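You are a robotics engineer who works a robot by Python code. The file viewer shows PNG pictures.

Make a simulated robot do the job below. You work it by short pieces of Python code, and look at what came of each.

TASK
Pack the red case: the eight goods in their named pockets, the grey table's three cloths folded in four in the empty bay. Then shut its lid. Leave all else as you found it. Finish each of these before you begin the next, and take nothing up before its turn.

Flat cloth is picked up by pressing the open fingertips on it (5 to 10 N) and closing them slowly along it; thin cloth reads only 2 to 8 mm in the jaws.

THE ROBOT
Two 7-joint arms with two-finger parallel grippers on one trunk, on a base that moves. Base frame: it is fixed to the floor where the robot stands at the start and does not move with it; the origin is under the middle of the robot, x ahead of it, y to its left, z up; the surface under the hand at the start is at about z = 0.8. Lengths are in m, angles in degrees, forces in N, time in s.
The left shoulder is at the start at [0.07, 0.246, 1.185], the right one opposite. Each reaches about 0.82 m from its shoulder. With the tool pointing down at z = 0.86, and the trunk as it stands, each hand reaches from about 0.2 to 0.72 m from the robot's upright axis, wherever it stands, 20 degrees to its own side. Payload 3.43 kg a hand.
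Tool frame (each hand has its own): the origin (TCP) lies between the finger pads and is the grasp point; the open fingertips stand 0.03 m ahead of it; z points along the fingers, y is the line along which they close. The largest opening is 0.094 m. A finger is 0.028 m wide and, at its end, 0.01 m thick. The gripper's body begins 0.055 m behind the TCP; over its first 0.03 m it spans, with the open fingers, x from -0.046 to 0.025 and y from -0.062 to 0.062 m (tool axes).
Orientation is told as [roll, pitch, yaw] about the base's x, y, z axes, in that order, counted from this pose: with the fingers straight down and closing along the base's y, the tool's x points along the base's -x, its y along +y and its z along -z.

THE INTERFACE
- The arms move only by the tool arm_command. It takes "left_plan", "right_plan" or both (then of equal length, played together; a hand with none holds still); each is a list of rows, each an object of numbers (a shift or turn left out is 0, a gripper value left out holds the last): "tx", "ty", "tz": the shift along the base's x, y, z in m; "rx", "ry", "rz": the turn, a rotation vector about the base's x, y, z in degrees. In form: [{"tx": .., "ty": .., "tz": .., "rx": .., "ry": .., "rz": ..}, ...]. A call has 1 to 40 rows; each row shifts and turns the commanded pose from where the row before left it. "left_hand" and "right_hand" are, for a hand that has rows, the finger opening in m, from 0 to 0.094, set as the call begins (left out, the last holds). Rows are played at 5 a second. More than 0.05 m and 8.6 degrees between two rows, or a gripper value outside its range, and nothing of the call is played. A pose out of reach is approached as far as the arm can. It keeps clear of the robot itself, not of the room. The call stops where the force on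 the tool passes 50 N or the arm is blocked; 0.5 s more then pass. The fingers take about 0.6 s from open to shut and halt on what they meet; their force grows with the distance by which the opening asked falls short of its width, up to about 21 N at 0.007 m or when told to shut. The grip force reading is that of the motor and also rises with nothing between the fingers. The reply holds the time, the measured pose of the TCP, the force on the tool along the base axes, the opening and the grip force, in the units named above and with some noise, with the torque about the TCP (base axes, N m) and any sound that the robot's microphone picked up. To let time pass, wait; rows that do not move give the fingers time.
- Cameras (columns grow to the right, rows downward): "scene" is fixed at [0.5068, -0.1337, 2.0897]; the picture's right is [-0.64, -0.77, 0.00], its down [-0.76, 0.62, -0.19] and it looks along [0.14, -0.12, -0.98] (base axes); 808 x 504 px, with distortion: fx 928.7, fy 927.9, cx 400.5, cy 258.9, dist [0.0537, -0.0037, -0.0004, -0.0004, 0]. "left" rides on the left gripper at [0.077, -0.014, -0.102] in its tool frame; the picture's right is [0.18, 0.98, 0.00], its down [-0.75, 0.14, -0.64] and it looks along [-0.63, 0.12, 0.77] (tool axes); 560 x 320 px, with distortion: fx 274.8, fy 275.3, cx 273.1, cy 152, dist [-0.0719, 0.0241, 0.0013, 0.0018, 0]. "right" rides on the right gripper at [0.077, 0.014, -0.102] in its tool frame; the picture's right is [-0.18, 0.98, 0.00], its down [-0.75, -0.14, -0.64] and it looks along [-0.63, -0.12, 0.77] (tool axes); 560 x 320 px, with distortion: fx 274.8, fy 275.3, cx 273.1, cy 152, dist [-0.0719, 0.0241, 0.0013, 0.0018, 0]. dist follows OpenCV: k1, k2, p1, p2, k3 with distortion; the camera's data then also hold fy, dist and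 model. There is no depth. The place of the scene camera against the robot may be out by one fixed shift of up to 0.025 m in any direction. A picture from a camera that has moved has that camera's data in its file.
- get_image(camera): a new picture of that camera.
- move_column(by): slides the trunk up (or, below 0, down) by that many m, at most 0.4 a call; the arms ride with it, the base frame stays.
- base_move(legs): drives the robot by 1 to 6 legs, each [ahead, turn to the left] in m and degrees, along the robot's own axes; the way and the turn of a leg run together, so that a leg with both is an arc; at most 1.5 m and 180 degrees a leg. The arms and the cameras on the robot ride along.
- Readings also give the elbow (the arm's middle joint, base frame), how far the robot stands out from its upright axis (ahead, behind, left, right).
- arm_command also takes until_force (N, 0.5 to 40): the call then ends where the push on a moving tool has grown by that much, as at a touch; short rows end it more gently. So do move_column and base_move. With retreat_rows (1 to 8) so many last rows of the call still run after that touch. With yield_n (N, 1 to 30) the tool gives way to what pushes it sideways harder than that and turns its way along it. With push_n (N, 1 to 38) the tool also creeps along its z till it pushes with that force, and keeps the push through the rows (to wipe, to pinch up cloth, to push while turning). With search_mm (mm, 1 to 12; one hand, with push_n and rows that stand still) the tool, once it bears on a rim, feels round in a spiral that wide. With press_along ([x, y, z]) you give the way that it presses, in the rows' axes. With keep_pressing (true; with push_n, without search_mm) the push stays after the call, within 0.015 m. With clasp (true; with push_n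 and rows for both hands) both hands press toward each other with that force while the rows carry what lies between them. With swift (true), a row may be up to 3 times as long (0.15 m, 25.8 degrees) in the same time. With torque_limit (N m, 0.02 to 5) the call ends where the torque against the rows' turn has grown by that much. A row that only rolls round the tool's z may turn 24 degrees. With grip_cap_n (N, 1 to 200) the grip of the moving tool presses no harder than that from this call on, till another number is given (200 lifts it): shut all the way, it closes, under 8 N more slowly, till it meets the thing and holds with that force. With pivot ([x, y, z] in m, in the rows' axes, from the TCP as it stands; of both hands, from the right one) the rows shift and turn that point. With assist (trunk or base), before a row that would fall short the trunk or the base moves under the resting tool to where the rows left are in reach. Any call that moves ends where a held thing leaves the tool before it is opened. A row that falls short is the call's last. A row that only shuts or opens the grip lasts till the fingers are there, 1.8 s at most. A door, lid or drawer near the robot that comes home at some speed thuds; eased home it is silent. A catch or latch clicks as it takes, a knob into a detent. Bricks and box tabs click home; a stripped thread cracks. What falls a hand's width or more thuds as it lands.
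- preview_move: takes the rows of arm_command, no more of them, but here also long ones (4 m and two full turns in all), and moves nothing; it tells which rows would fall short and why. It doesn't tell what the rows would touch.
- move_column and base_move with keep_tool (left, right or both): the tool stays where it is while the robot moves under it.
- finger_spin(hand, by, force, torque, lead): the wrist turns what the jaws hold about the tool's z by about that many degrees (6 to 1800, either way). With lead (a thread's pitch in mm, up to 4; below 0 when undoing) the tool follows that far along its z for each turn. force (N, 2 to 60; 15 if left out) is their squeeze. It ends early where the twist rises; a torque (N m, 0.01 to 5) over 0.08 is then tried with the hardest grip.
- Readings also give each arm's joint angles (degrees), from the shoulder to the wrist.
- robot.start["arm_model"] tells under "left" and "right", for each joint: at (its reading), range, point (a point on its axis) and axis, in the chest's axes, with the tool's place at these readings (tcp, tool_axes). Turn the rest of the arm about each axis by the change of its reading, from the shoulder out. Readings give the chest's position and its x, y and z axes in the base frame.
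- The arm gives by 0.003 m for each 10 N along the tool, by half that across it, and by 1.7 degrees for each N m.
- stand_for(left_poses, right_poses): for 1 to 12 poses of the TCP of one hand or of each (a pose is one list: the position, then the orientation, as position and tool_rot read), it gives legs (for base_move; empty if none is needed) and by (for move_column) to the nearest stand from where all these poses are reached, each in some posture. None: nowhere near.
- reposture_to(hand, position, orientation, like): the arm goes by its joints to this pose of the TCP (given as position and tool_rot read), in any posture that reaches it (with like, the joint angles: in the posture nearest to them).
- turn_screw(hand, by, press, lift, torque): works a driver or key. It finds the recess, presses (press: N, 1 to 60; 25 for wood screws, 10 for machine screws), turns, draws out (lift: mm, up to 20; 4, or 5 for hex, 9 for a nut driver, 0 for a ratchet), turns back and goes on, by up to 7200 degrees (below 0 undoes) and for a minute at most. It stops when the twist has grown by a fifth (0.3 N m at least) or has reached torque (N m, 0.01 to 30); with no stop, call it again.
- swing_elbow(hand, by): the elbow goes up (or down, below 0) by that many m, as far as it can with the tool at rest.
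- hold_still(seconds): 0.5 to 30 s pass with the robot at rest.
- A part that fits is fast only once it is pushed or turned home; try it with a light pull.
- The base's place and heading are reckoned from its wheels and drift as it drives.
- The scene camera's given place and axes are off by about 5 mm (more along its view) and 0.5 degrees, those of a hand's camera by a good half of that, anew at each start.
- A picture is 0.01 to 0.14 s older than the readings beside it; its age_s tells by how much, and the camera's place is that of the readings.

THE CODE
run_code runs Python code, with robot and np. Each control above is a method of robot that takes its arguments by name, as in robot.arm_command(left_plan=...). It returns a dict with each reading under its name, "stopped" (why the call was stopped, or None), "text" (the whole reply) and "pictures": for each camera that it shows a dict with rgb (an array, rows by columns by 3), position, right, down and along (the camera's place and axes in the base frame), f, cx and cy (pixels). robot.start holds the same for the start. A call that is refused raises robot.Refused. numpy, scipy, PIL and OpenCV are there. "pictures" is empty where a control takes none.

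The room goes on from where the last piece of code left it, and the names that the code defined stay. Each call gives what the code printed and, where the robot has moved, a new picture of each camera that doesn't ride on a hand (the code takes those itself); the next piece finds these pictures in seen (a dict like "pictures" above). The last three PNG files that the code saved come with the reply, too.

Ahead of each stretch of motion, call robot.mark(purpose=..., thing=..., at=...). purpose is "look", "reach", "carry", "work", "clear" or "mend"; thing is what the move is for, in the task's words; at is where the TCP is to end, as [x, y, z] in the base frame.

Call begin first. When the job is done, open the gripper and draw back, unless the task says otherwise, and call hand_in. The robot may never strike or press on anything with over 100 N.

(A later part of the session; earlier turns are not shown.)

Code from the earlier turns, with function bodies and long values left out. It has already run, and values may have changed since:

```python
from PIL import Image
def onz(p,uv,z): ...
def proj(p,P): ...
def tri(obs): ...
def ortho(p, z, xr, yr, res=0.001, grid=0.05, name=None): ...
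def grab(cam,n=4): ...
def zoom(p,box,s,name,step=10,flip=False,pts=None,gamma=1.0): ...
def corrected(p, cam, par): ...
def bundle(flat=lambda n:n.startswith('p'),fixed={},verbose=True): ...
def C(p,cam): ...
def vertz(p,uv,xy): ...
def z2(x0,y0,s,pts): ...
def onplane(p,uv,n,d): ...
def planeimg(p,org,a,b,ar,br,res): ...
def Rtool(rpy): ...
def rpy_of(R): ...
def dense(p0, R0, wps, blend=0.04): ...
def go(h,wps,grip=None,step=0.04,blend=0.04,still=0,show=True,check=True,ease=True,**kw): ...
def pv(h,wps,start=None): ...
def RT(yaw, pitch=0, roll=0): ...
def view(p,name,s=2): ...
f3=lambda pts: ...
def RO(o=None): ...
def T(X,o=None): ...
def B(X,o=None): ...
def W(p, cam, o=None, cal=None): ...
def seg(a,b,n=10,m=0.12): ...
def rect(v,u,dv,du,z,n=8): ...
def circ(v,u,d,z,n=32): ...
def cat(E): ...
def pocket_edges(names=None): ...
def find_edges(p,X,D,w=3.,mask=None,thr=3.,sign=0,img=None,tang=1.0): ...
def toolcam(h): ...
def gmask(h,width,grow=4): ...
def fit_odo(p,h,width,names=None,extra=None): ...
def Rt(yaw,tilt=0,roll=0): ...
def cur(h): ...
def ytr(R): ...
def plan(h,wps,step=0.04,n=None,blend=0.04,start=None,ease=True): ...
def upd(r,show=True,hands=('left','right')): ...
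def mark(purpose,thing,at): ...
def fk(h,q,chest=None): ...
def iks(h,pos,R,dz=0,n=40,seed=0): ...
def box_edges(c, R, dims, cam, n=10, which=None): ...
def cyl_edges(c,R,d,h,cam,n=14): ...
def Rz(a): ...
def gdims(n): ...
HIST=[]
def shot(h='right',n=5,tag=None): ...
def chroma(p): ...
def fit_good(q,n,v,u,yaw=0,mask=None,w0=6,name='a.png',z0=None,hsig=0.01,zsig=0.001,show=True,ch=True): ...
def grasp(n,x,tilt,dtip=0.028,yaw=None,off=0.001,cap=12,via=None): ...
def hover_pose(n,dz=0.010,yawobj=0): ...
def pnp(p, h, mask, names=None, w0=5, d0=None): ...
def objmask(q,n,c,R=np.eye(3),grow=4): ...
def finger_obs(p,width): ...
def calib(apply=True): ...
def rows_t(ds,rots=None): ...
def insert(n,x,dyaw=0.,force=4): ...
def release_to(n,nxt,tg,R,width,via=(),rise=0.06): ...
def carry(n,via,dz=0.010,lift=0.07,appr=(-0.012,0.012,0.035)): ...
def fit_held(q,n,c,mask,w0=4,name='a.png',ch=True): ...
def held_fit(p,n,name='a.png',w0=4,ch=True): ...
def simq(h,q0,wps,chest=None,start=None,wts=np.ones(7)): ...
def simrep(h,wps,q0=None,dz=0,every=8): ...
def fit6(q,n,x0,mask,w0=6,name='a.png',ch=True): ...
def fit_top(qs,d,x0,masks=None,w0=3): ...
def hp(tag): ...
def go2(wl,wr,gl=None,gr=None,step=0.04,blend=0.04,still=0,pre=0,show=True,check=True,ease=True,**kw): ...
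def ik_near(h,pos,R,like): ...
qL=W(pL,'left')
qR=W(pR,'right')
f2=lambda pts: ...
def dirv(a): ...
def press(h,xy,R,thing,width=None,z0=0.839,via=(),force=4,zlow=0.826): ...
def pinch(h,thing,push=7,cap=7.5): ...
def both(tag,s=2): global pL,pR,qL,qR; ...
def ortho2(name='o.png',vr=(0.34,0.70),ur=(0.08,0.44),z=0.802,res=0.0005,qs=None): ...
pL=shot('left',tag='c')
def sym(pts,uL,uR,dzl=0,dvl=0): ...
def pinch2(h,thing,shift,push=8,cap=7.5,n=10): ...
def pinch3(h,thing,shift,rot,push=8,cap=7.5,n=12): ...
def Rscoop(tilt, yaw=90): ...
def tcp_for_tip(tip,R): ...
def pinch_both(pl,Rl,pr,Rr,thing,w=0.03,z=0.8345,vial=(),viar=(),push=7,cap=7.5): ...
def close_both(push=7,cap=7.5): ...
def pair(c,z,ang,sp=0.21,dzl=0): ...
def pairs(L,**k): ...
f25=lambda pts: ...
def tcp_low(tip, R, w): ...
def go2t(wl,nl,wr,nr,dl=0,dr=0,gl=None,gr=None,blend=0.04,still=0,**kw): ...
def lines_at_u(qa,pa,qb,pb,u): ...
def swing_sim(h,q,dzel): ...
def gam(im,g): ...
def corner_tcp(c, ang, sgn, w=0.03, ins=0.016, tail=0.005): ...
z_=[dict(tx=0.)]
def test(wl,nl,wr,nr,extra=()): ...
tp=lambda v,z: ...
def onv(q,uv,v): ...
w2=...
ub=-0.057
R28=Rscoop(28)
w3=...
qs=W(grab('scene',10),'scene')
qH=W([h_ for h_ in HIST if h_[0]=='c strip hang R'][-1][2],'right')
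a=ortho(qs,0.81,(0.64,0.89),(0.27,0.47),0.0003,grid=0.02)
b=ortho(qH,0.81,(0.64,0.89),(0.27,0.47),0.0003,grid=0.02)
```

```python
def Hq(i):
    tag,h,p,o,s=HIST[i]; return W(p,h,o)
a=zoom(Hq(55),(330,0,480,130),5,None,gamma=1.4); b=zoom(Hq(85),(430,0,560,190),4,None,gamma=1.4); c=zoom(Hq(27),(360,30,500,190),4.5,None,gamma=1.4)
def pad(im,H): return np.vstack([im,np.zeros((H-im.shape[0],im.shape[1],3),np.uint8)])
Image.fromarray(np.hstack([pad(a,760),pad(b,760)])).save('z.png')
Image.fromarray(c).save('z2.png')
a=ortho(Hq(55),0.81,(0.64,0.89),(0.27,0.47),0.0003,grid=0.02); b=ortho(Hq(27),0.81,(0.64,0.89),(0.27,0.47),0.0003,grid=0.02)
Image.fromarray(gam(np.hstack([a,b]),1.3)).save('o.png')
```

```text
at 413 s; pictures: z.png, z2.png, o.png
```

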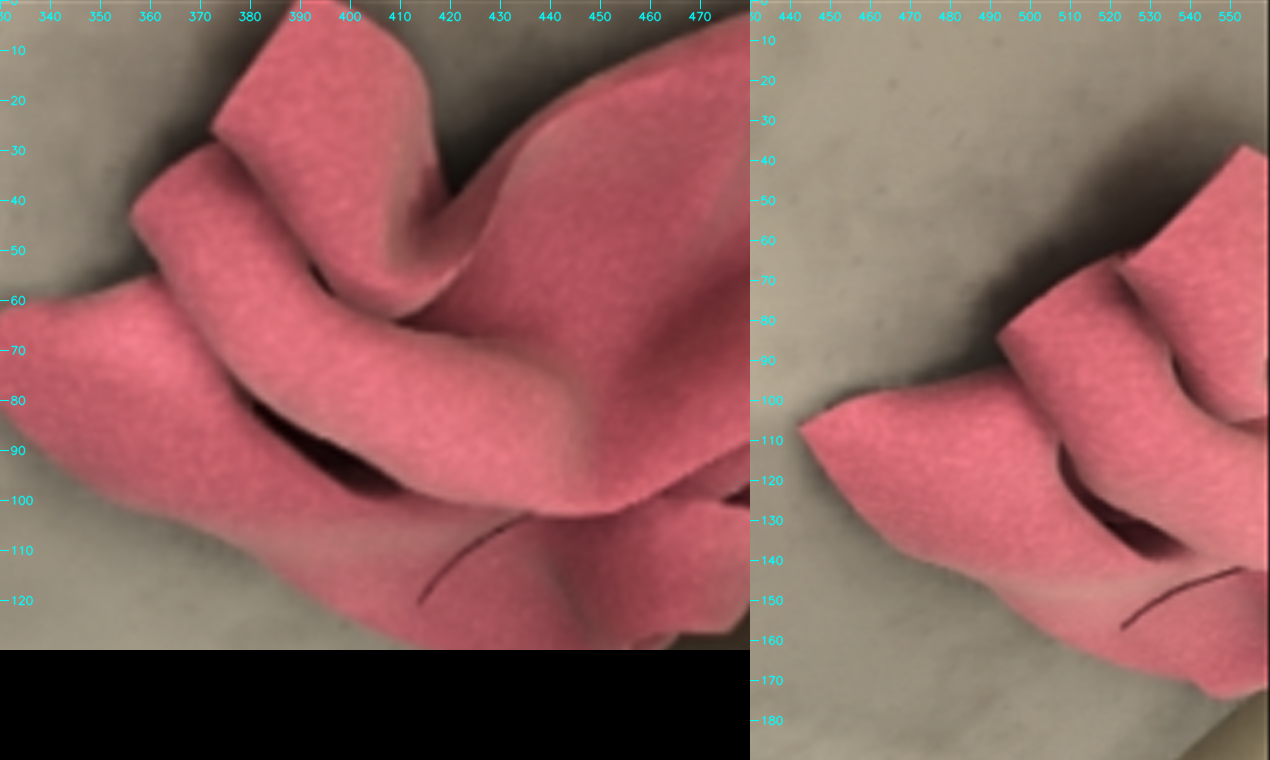

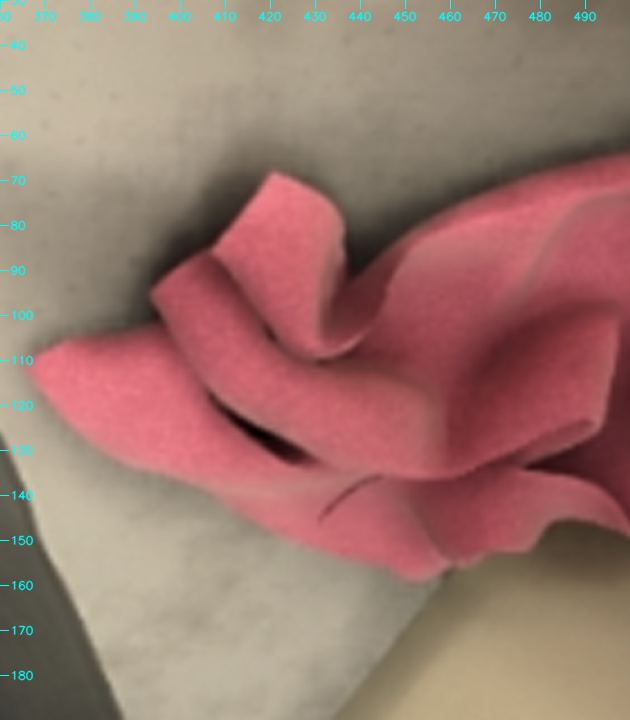

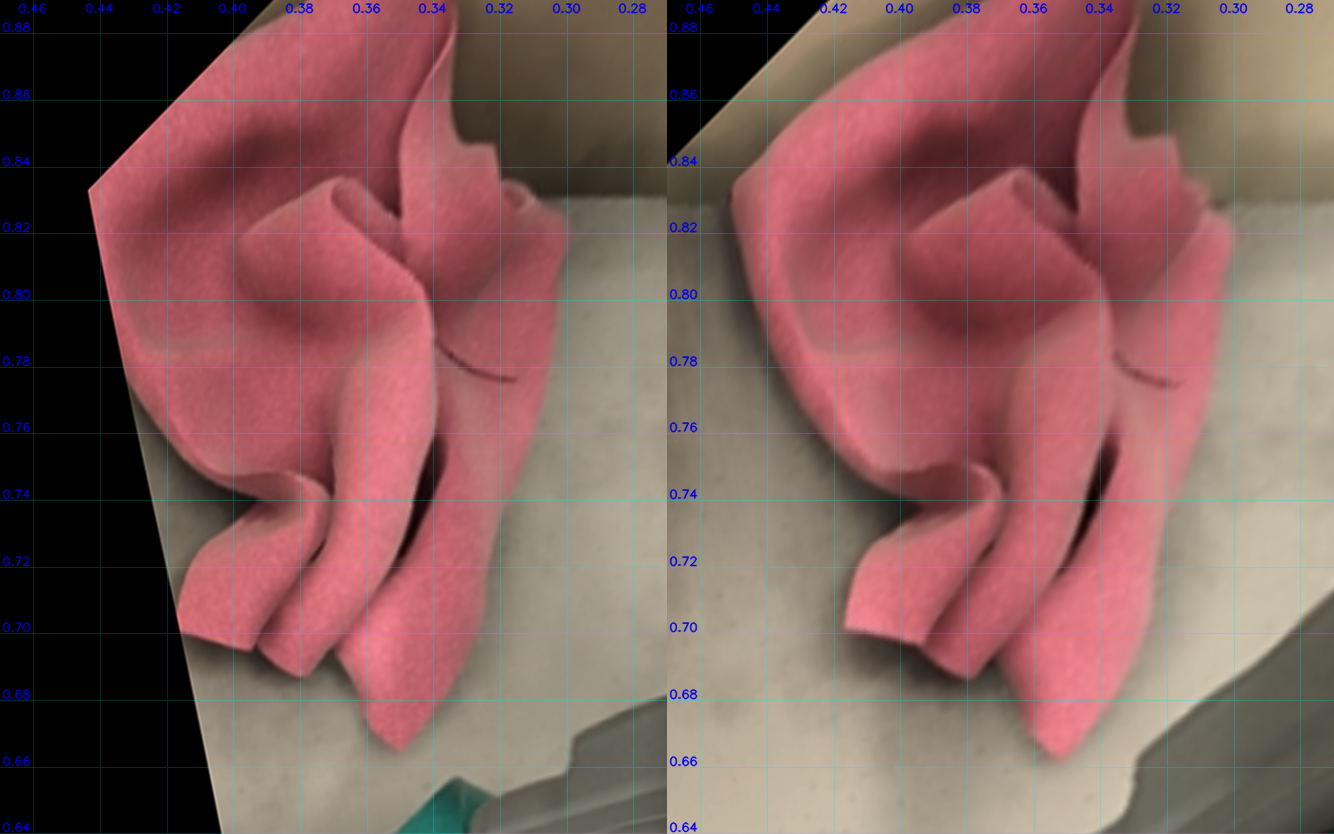

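```python
p0=cur('right')[0]
mark('clear','cream cloth',p0+[-0.008,0,0.03])
go('right',[(p0+[-0.002,0,0.003],None),(p0+[-0.009,0,0.032],None)],grip=0.016,step=0.007,blend=0.003,ease=False)
wr=[(p0+[-0.005,0.015,0.065],Rscoop(20)),([0.565,0.03,0.97],Rscoop(6,100)),([0.55,0.10,0.99],Rt(110))]
RP=Rt(-20,20)
wl=[([0.56,0.42,0.95],Rt(-48,8)),([0.66,0.36,0.90],Rt(-26,18)),([0.686,0.346,0.868],RP)]
simrep('right',wr,every=100); simrep('left',wl+[([0.691,0.344,0.834],RP)],every=100)
mark('reach','pink cloth',wl[-1][0])
go2t(wl,16,wr,14,gl=0.012,blend=0.025)
both('pink pre'); qs=W(grab('scene'),'scene')
Image.fromarray(np.hstack([ortho(qs,0.83,(0.52,0.78),(-0.16,0.06),0.0004),ortho(qL,0.804,(0.62,0.88),(0.26,0.48),0.0004,grid=0.02)])).save('o.png')
```

```text
right t 414.7 vuz [ 0.5671 -0.0572  0.8988] ytr [ 89.9  -0.  -28.1] F [-1.1 -0.8 -1.1] w 0.0159 gf 0.1 elb [ 0.29 -0.28  1.23] q [90, 87, 56, 125, -125, -58, -2]
[  90.   87.   56.  125. -125.  -58.   -2.] [ 0.29 -0.28  1.23]
[102.  57.  66. 116. -64. -89. -14.] [ 0.41 -0.19  1.27]
min elbow u [ 0.286 -0.281  1.228]
[106.  50.  60. 119. -66. -83.   8.] [0.24 0.72 1.28]
[ 76.   0.  66.  44. -75. -51.  31.] [0.36 0.51 1.16]
min elbow u [0.363 0.506 1.163]
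left t 418.3 vuz [0.6864 0.3457 0.8689] ytr [-19.9  19.7  -0.2] F [ 0.6  0.2 -1.1] w 0.0118 gf 0.1 elb [0.37 0.53 1.19] q [82, 4, 65, 53, -74, -53, 35]
right t 418.3 vuz [0.5497 0.1002 0.99  ] ytr [109.8  -0.1  -0.1] F [-0.6 -0.3 -1.3] w 0.0159 gf 0.1 elb [ 0.41 -0.19  1.26] q [98, 57, 70, 116, -65, -91, -13]
at 418 s; pictures: scene, hands.png, o.png
```

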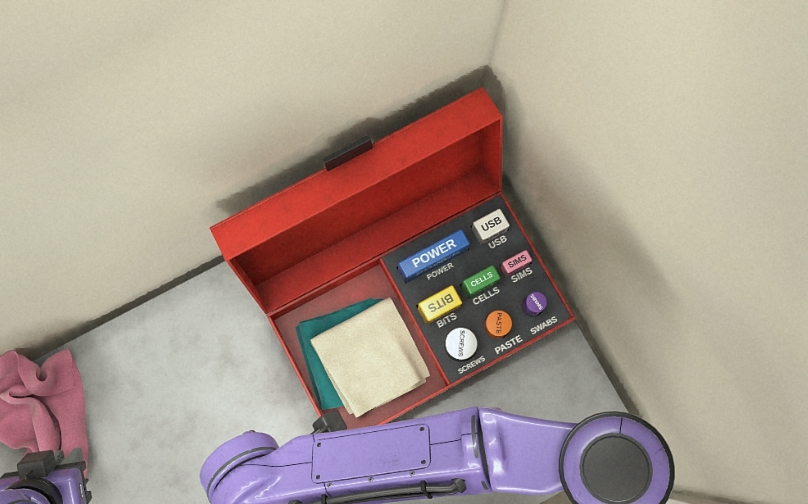

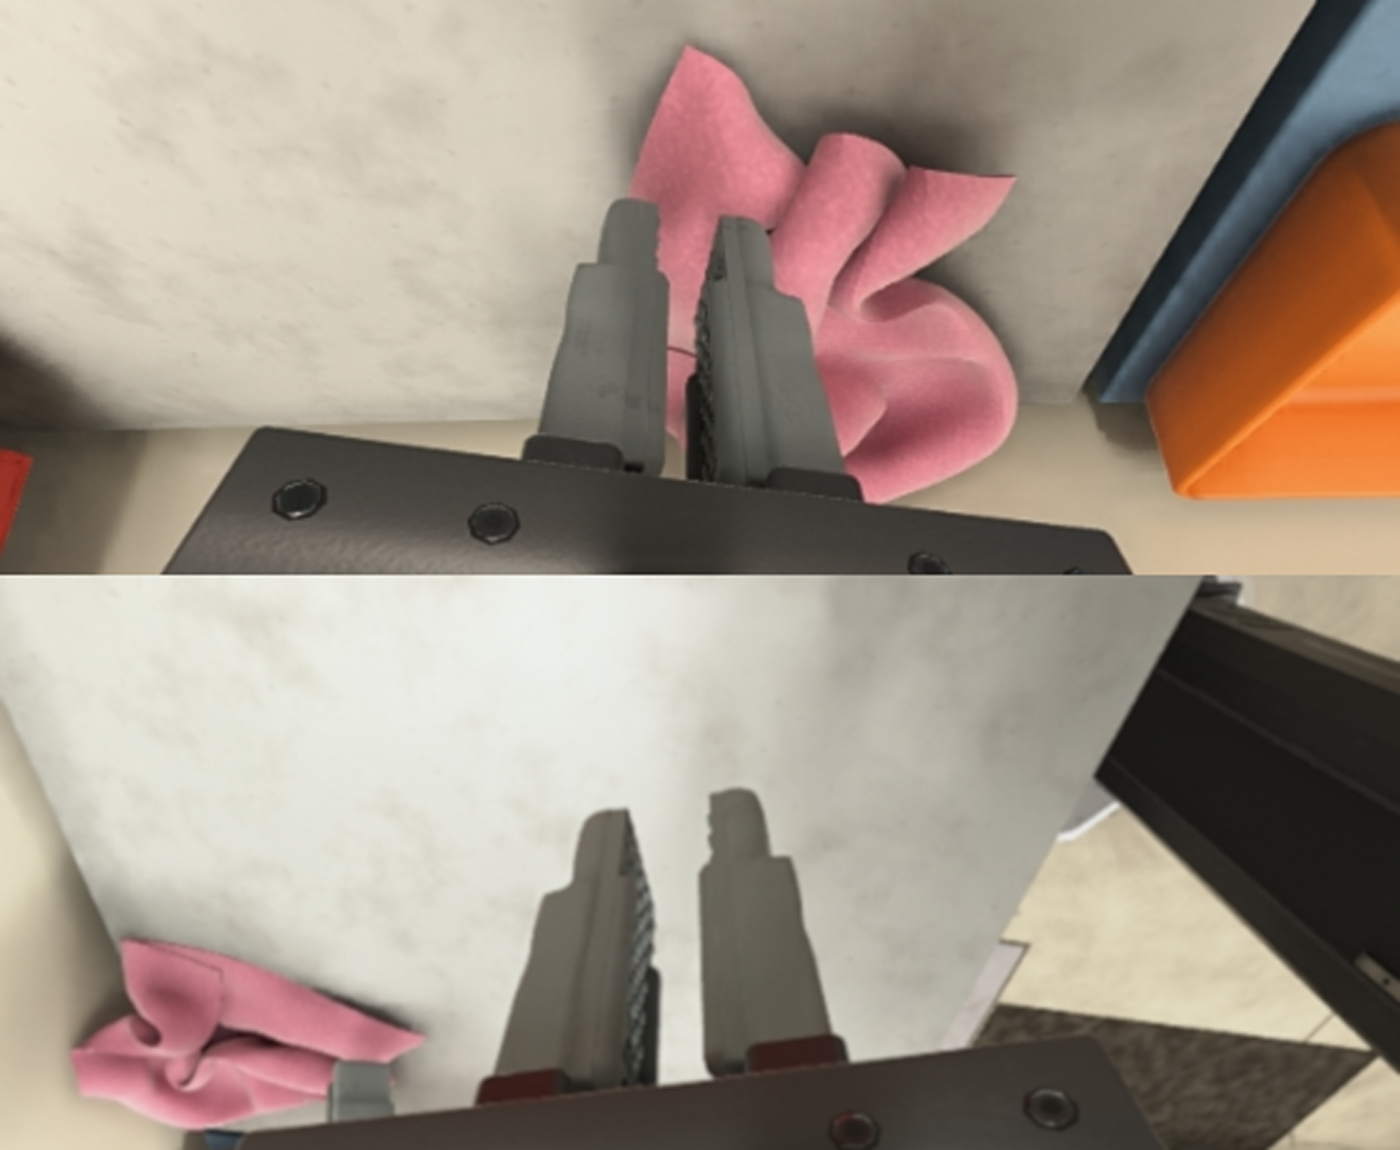

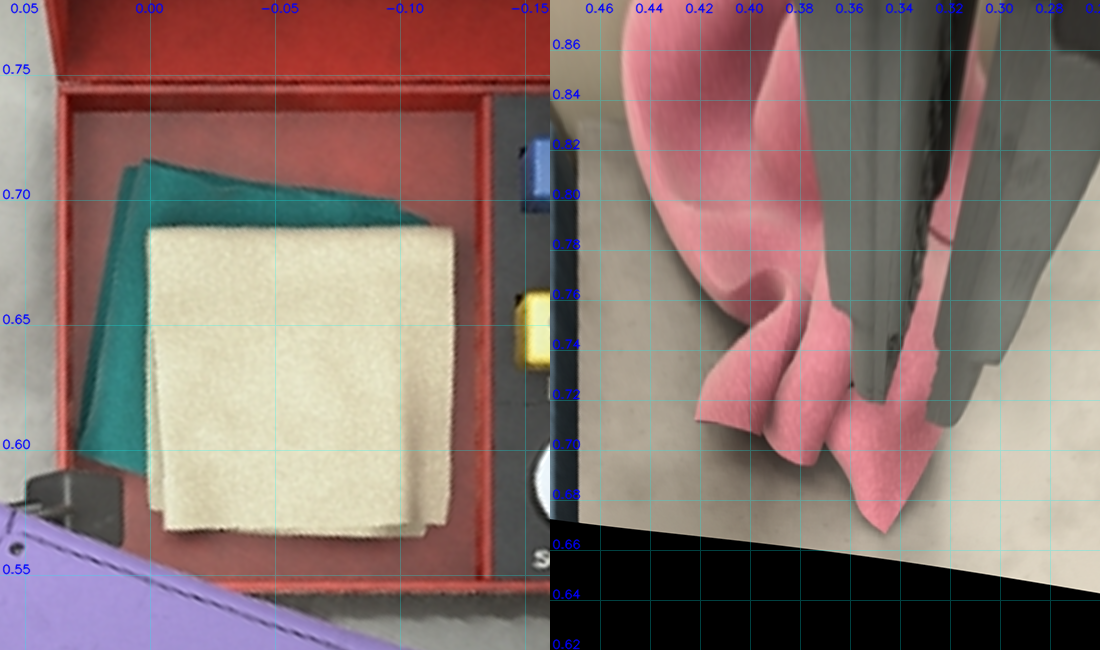

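```python
mark('reach','pink cloth',[0.692,0.345,0.835])
go('left',[([0.692,0.345,0.85],RP),([0.692,0.345,0.8375],RP)],step=0.012,blend=0.005)
upd(robot.arm_command(left_plan=z_*4,push_n=5),hands=('left',))
both('pink pressed')
```

```text
left t 419.6 vuz [0.6913 0.3451 0.8365] ytr [-20.   20.3   0.2] F [ 0.4 -0.  -0.7] w 0.0118 gf 0.0 elb [0.36 0.51 1.17] q [77, 0, 64, 45, -75, -50, 31]
left t 420.8 vuz [0.6933 0.3441 0.8331] ytr [-20.   20.4   0.3] F [-0.6  1.3  5.5] w 0.0115 gf 0.1 elb [0.36 0.5  1.16] q [76, -1, 64, 42, -74, -50, 29]
at 421 s; pictures: scene, hands.png
```

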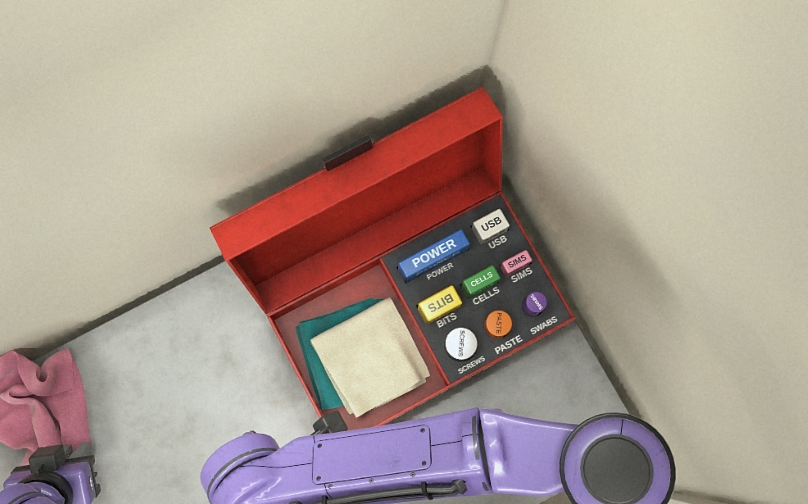

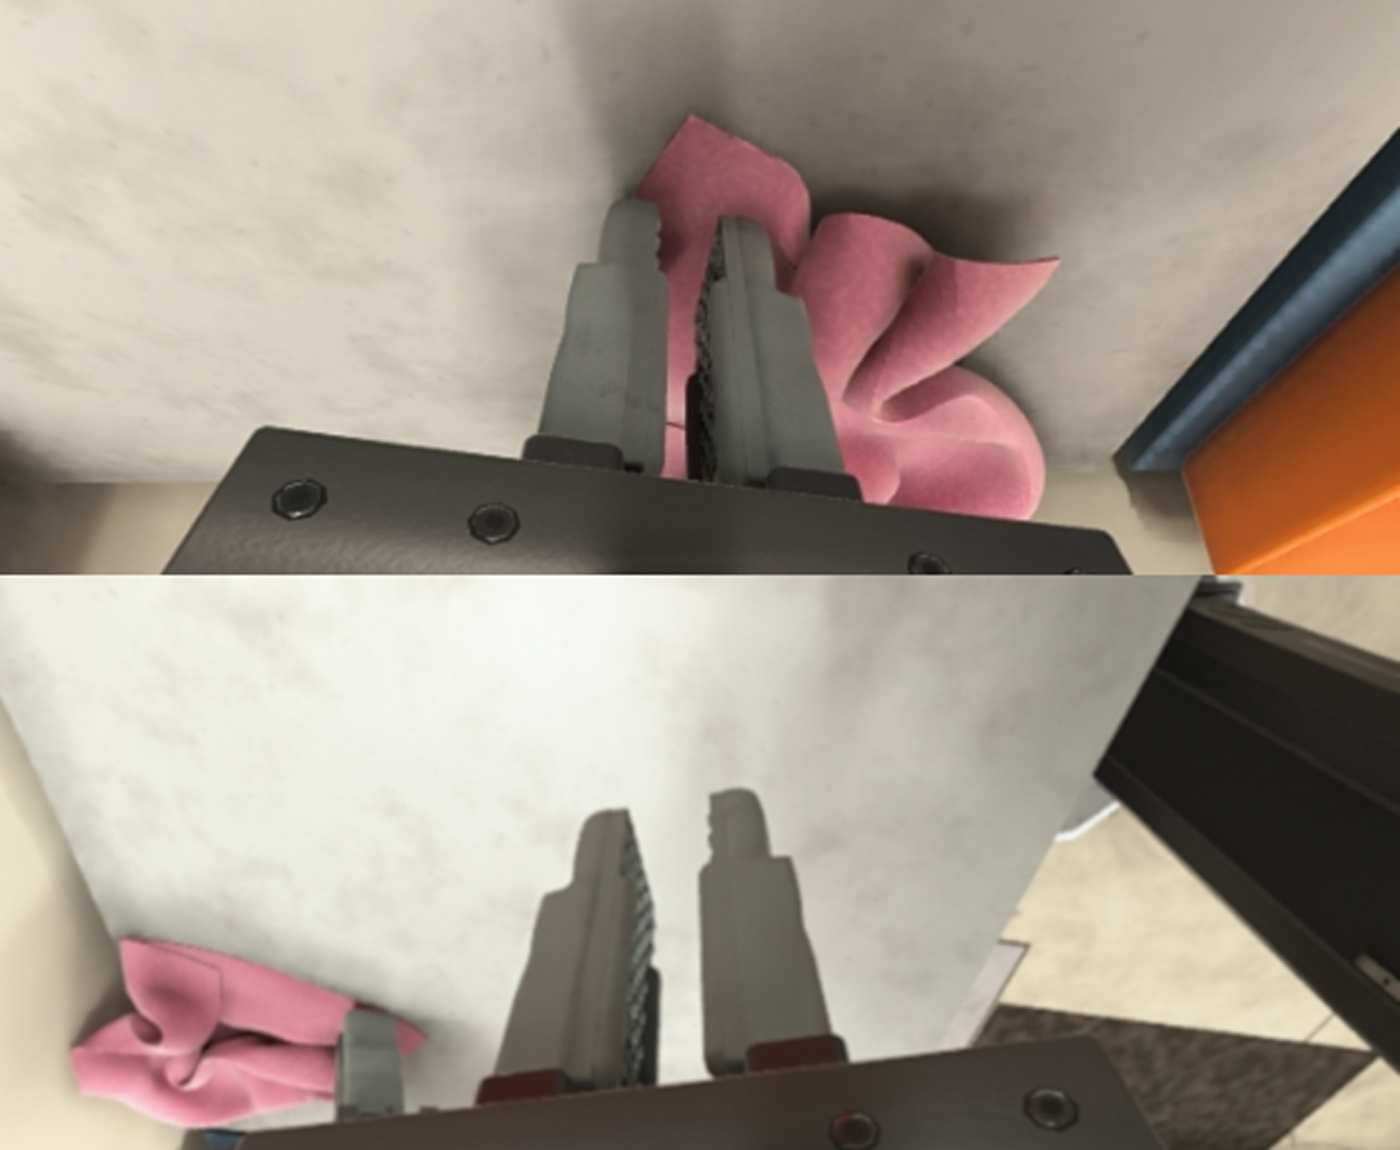

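```python
z=cur('left')[0][2]
wl=[([0.60,0.33,z],Rt(-20,15)),([0.51,0.305,z],Rt(-18,8)),([0.425,0.285,z],Rt(-15,2))]
mark('carry','pink cloth',wl[-1][0])
rows=plan('left',wl,0.018)
for r_ in rows: r_['tz']=0.
print(len(rows),robot.preview_move(left_plan=rows)['text'])
upd(robot.arm_command(left_plan=rows,push_n=5),hands=('left',))
both('pink slid'); qs=W(grab('scene'),'scene'); ortho2('o.png',vr=(0.37,0.70),ur=(0.18,0.44),z=0.806,res=0.0004,qs=(qL,qR))
```

```text
18 every row is in reach
left t 425.0 vuz [0.4281 0.2843 0.8307] ytr [-15.2   2.1  -0. ] F [2.  0.4 7.2] w 0.0118 gf 0.0 elb [0.37 0.51 1.26] q [98, 0, 44, 101, -79, -50, 85]
at 425 s; pictures: scene, hands.png, o.png
```

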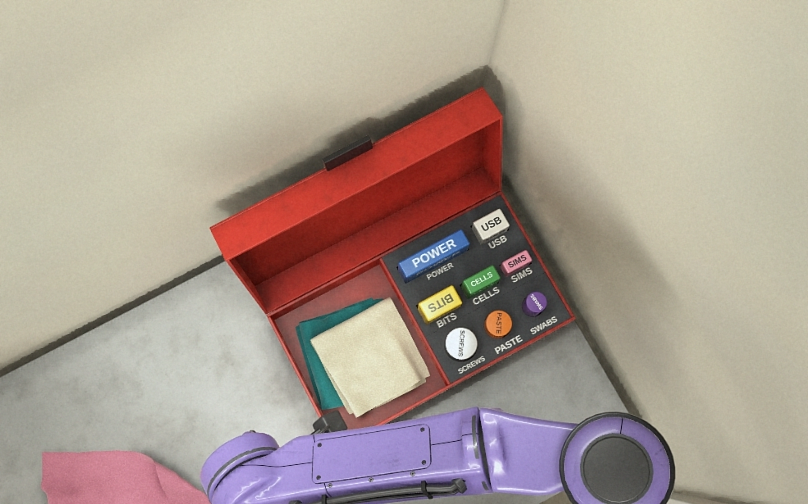

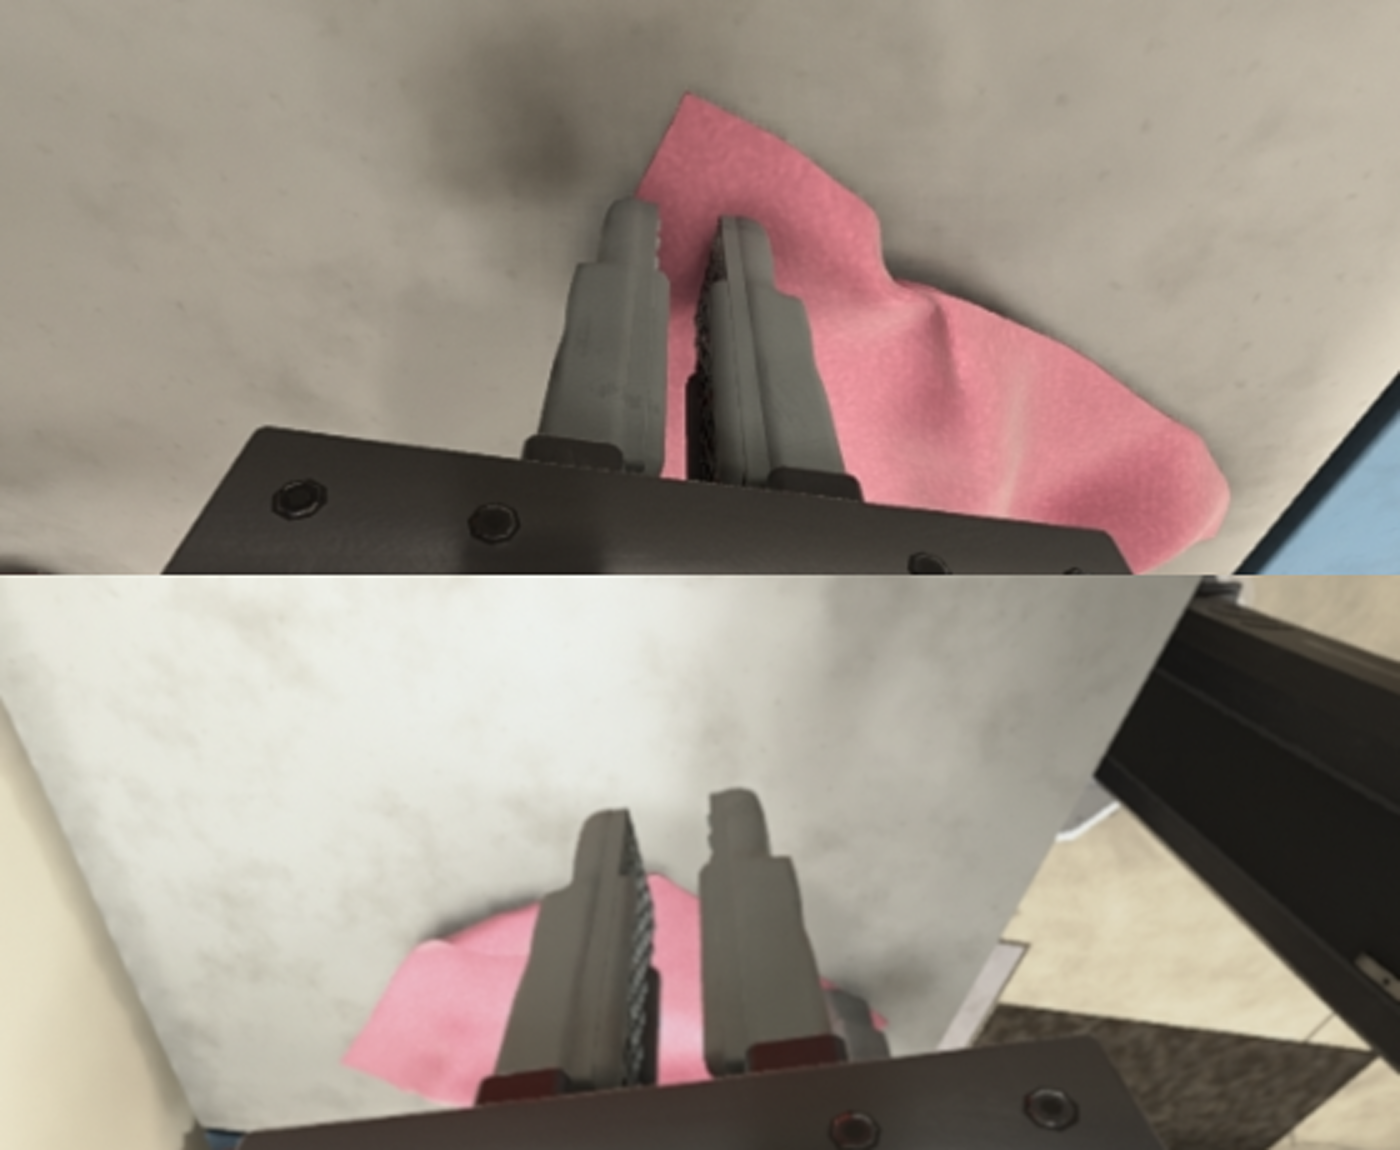

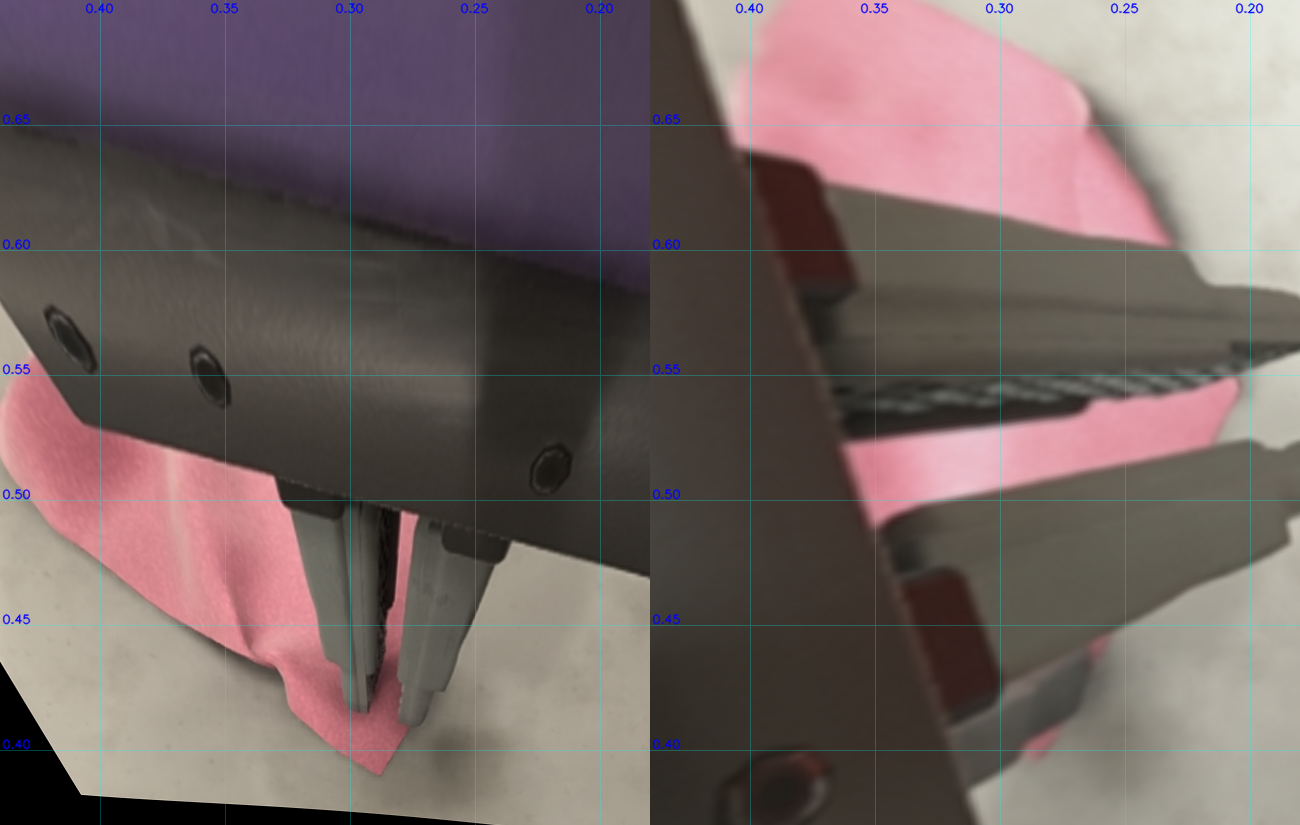

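```python
qs=W(grab('scene',10),'scene')
both('pink slid2')
ims=[ortho(q,0.805,(0.37,0.76),(0.16,0.48),0.0007) for q in (qs,qL,qR)]
Image.fromarray(gam(np.hstack(ims),1.3)).save('o.png')
zoom(qs,(30,430,230,504),6,'z.png',gamma=1.0)
zoom(pL,(380,100,520,250),6,'z2.png',gamma=1.3)
```

```text
at 425 s; pictures: o.png, z.png, z2.png
```

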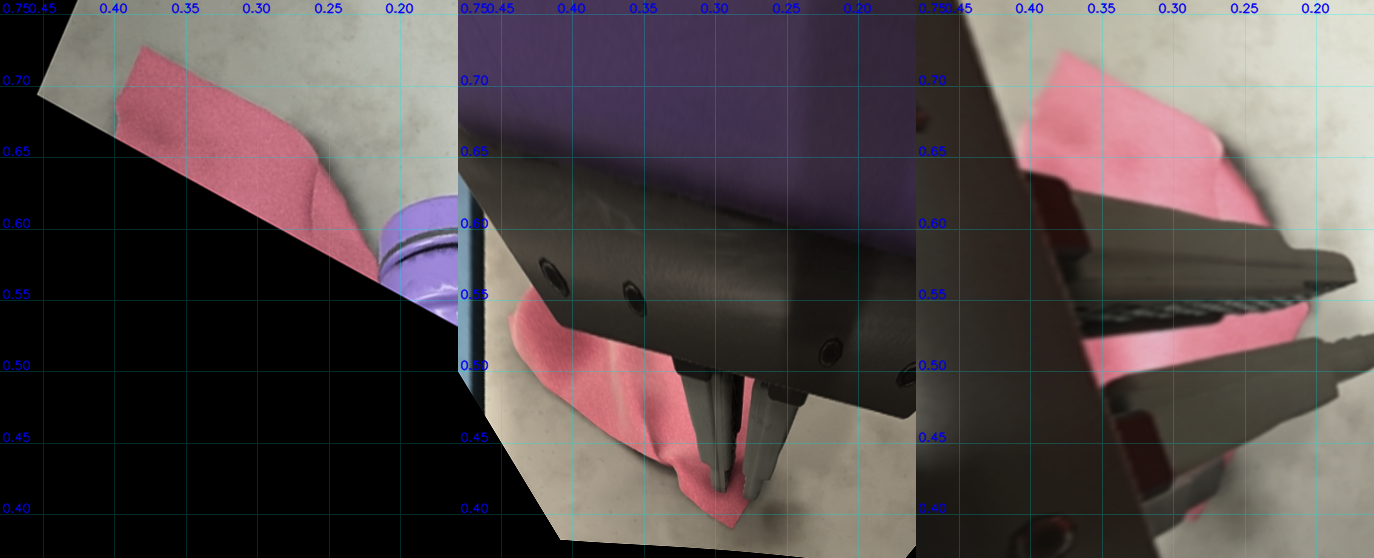

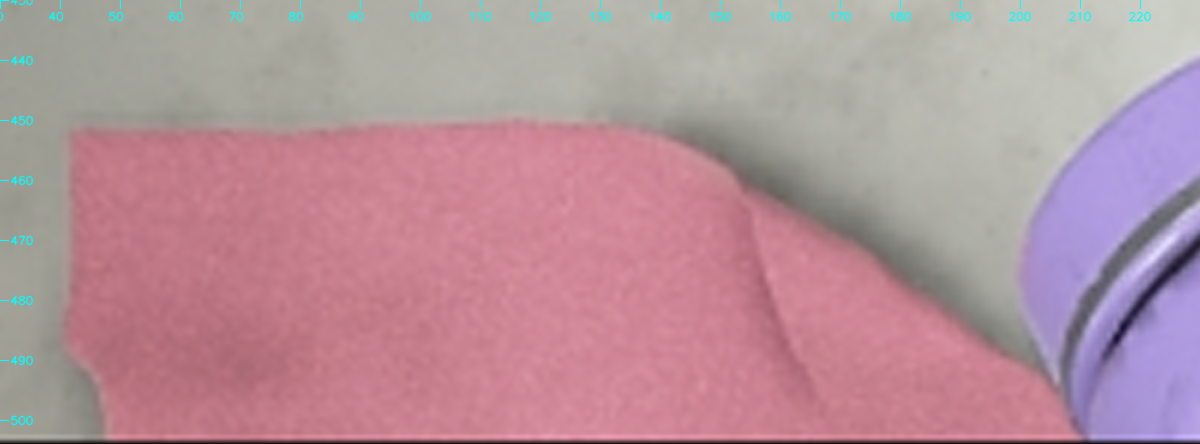

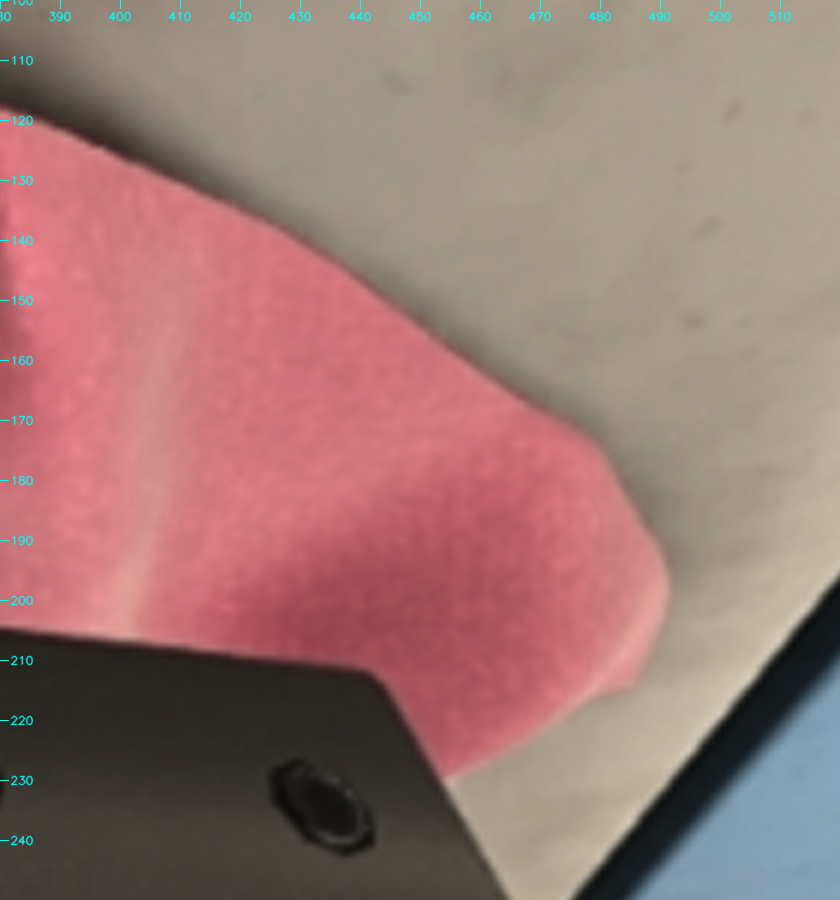

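```python
pl=cur('left')[0]
mark('clear','pink cloth',pl+[0,0,0.02])
go('left',[(pl+[0,0,0.02],None)],step=0.02,ease=False,show=False)
wl=[([0.425,0.31,0.885],Rt(-25)),([0.44,0.42,0.92],Rt(-70)),([0.48,0.50,0.93],Rt(-105))]
wr=[([0.55,0.18,0.96],Rt(100)),([0.55,0.30,0.885],Rt(90)),([0.55,0.315,0.85],Rt(90)),([0.55,0.315,0.835],Rt(90))]
simrep('left',wl,every=100); simrep('right',wr,every=100)
mark('reach','pink cloth',wr[-1][0])
go2t(wl,14,wr,16,dr=4,gl=0.027,gr=0.06,blend=0.02)
both('pink mid')
```

```text
[101.   1.  45. 103. -77. -51.  85.] [0.37 0.52 1.28]
[107.  43.  50. 109. -68. -69. -36.] [0.27 0.7  1.29]
min elbow u [0.371 0.517 1.277]
[ 98.  57.  70. 116. -65. -91. -13.] [ 0.41 -0.19  1.26]
[ 79.  10.  68.  75. -74. -76.  11.] [0.47 0.03 1.18]
min elbow u [ 0.409 -0.194  1.26 ]
left t 430.5 vuz [0.48   0.5005 0.9305] ytr [-104.6    0.1   -0.3] F [-0.1  0.8 -0.4] w 0.0266 gf 0.0 elb [0.27 0.7  1.29] q [107, 43, 50, 108, -67, -70, -37]
right t 430.5 vuz [0.5501 0.3152 0.8345] ytr [90.2  0.1 -0.2] F [-1.4  0.2  0. ] w 0.0599 gf 0.1 elb [0.47 0.03 1.17] q [78, 10, 68, 75, -74, -75, 11]
at 430 s; pictures: scene, hands.png
```

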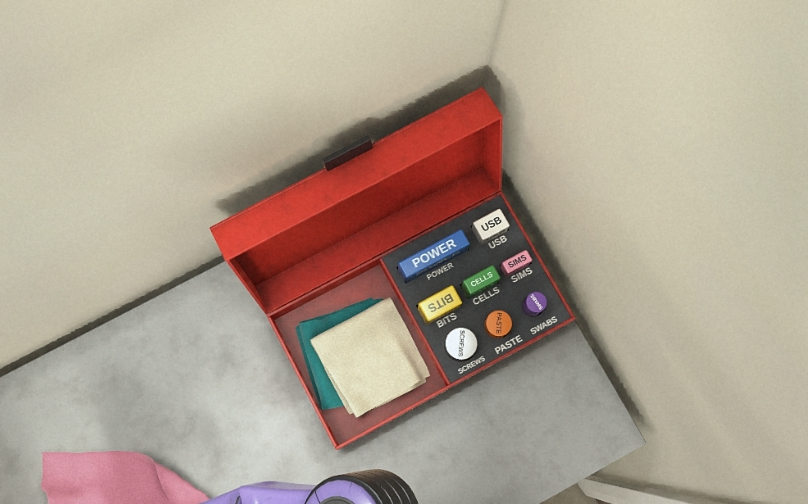

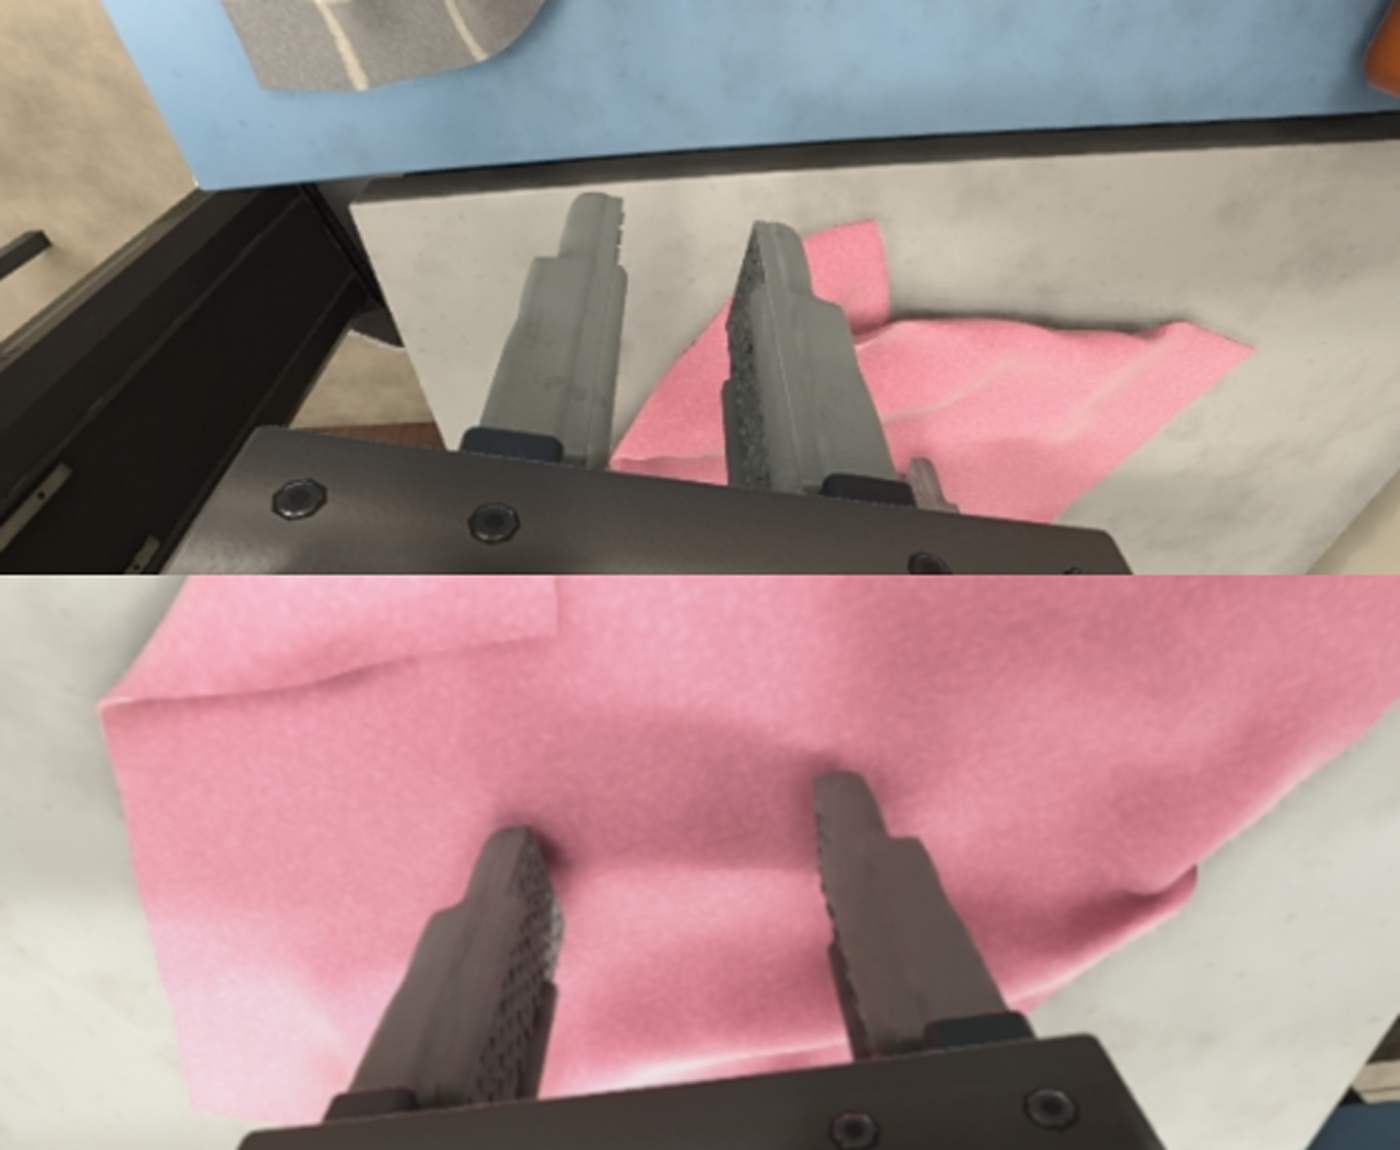

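```python
ims=[ortho(q,0.804,(0.37,0.76),(0.19,0.49),0.0005) for q in (qL,qR)]
Image.fromarray(gam(np.hstack(ims),1.6)).save('o.png')
zoom(pL,(230,70,420,200),7,'z.png',gamma=1.8)
print(onz(qL,f25([[877,220],[806,240],[888,300],[730,297],[615,455]]),0.803), onz(qR,f25([[556,633-575],[557,2],[400,660-575],[100,705-575]]),0.807))
```

```text
[[0.5481 0.4577 0.803 ]
 [0.5223 0.451  0.803 ]
 [0.5562 0.422  0.803 ]
 [0.4932 0.4274 0.803 ]
 [0.4354 0.3407 0.803 ]] [[0.5626 0.2639 0.807 ]
 [0.5599 0.2551 0.807 ]
 [0.5922 0.2628 0.807 ]
 [0.6546 0.2585 0.807 ]]
at 430 s; pictures: o.png, z.png
```

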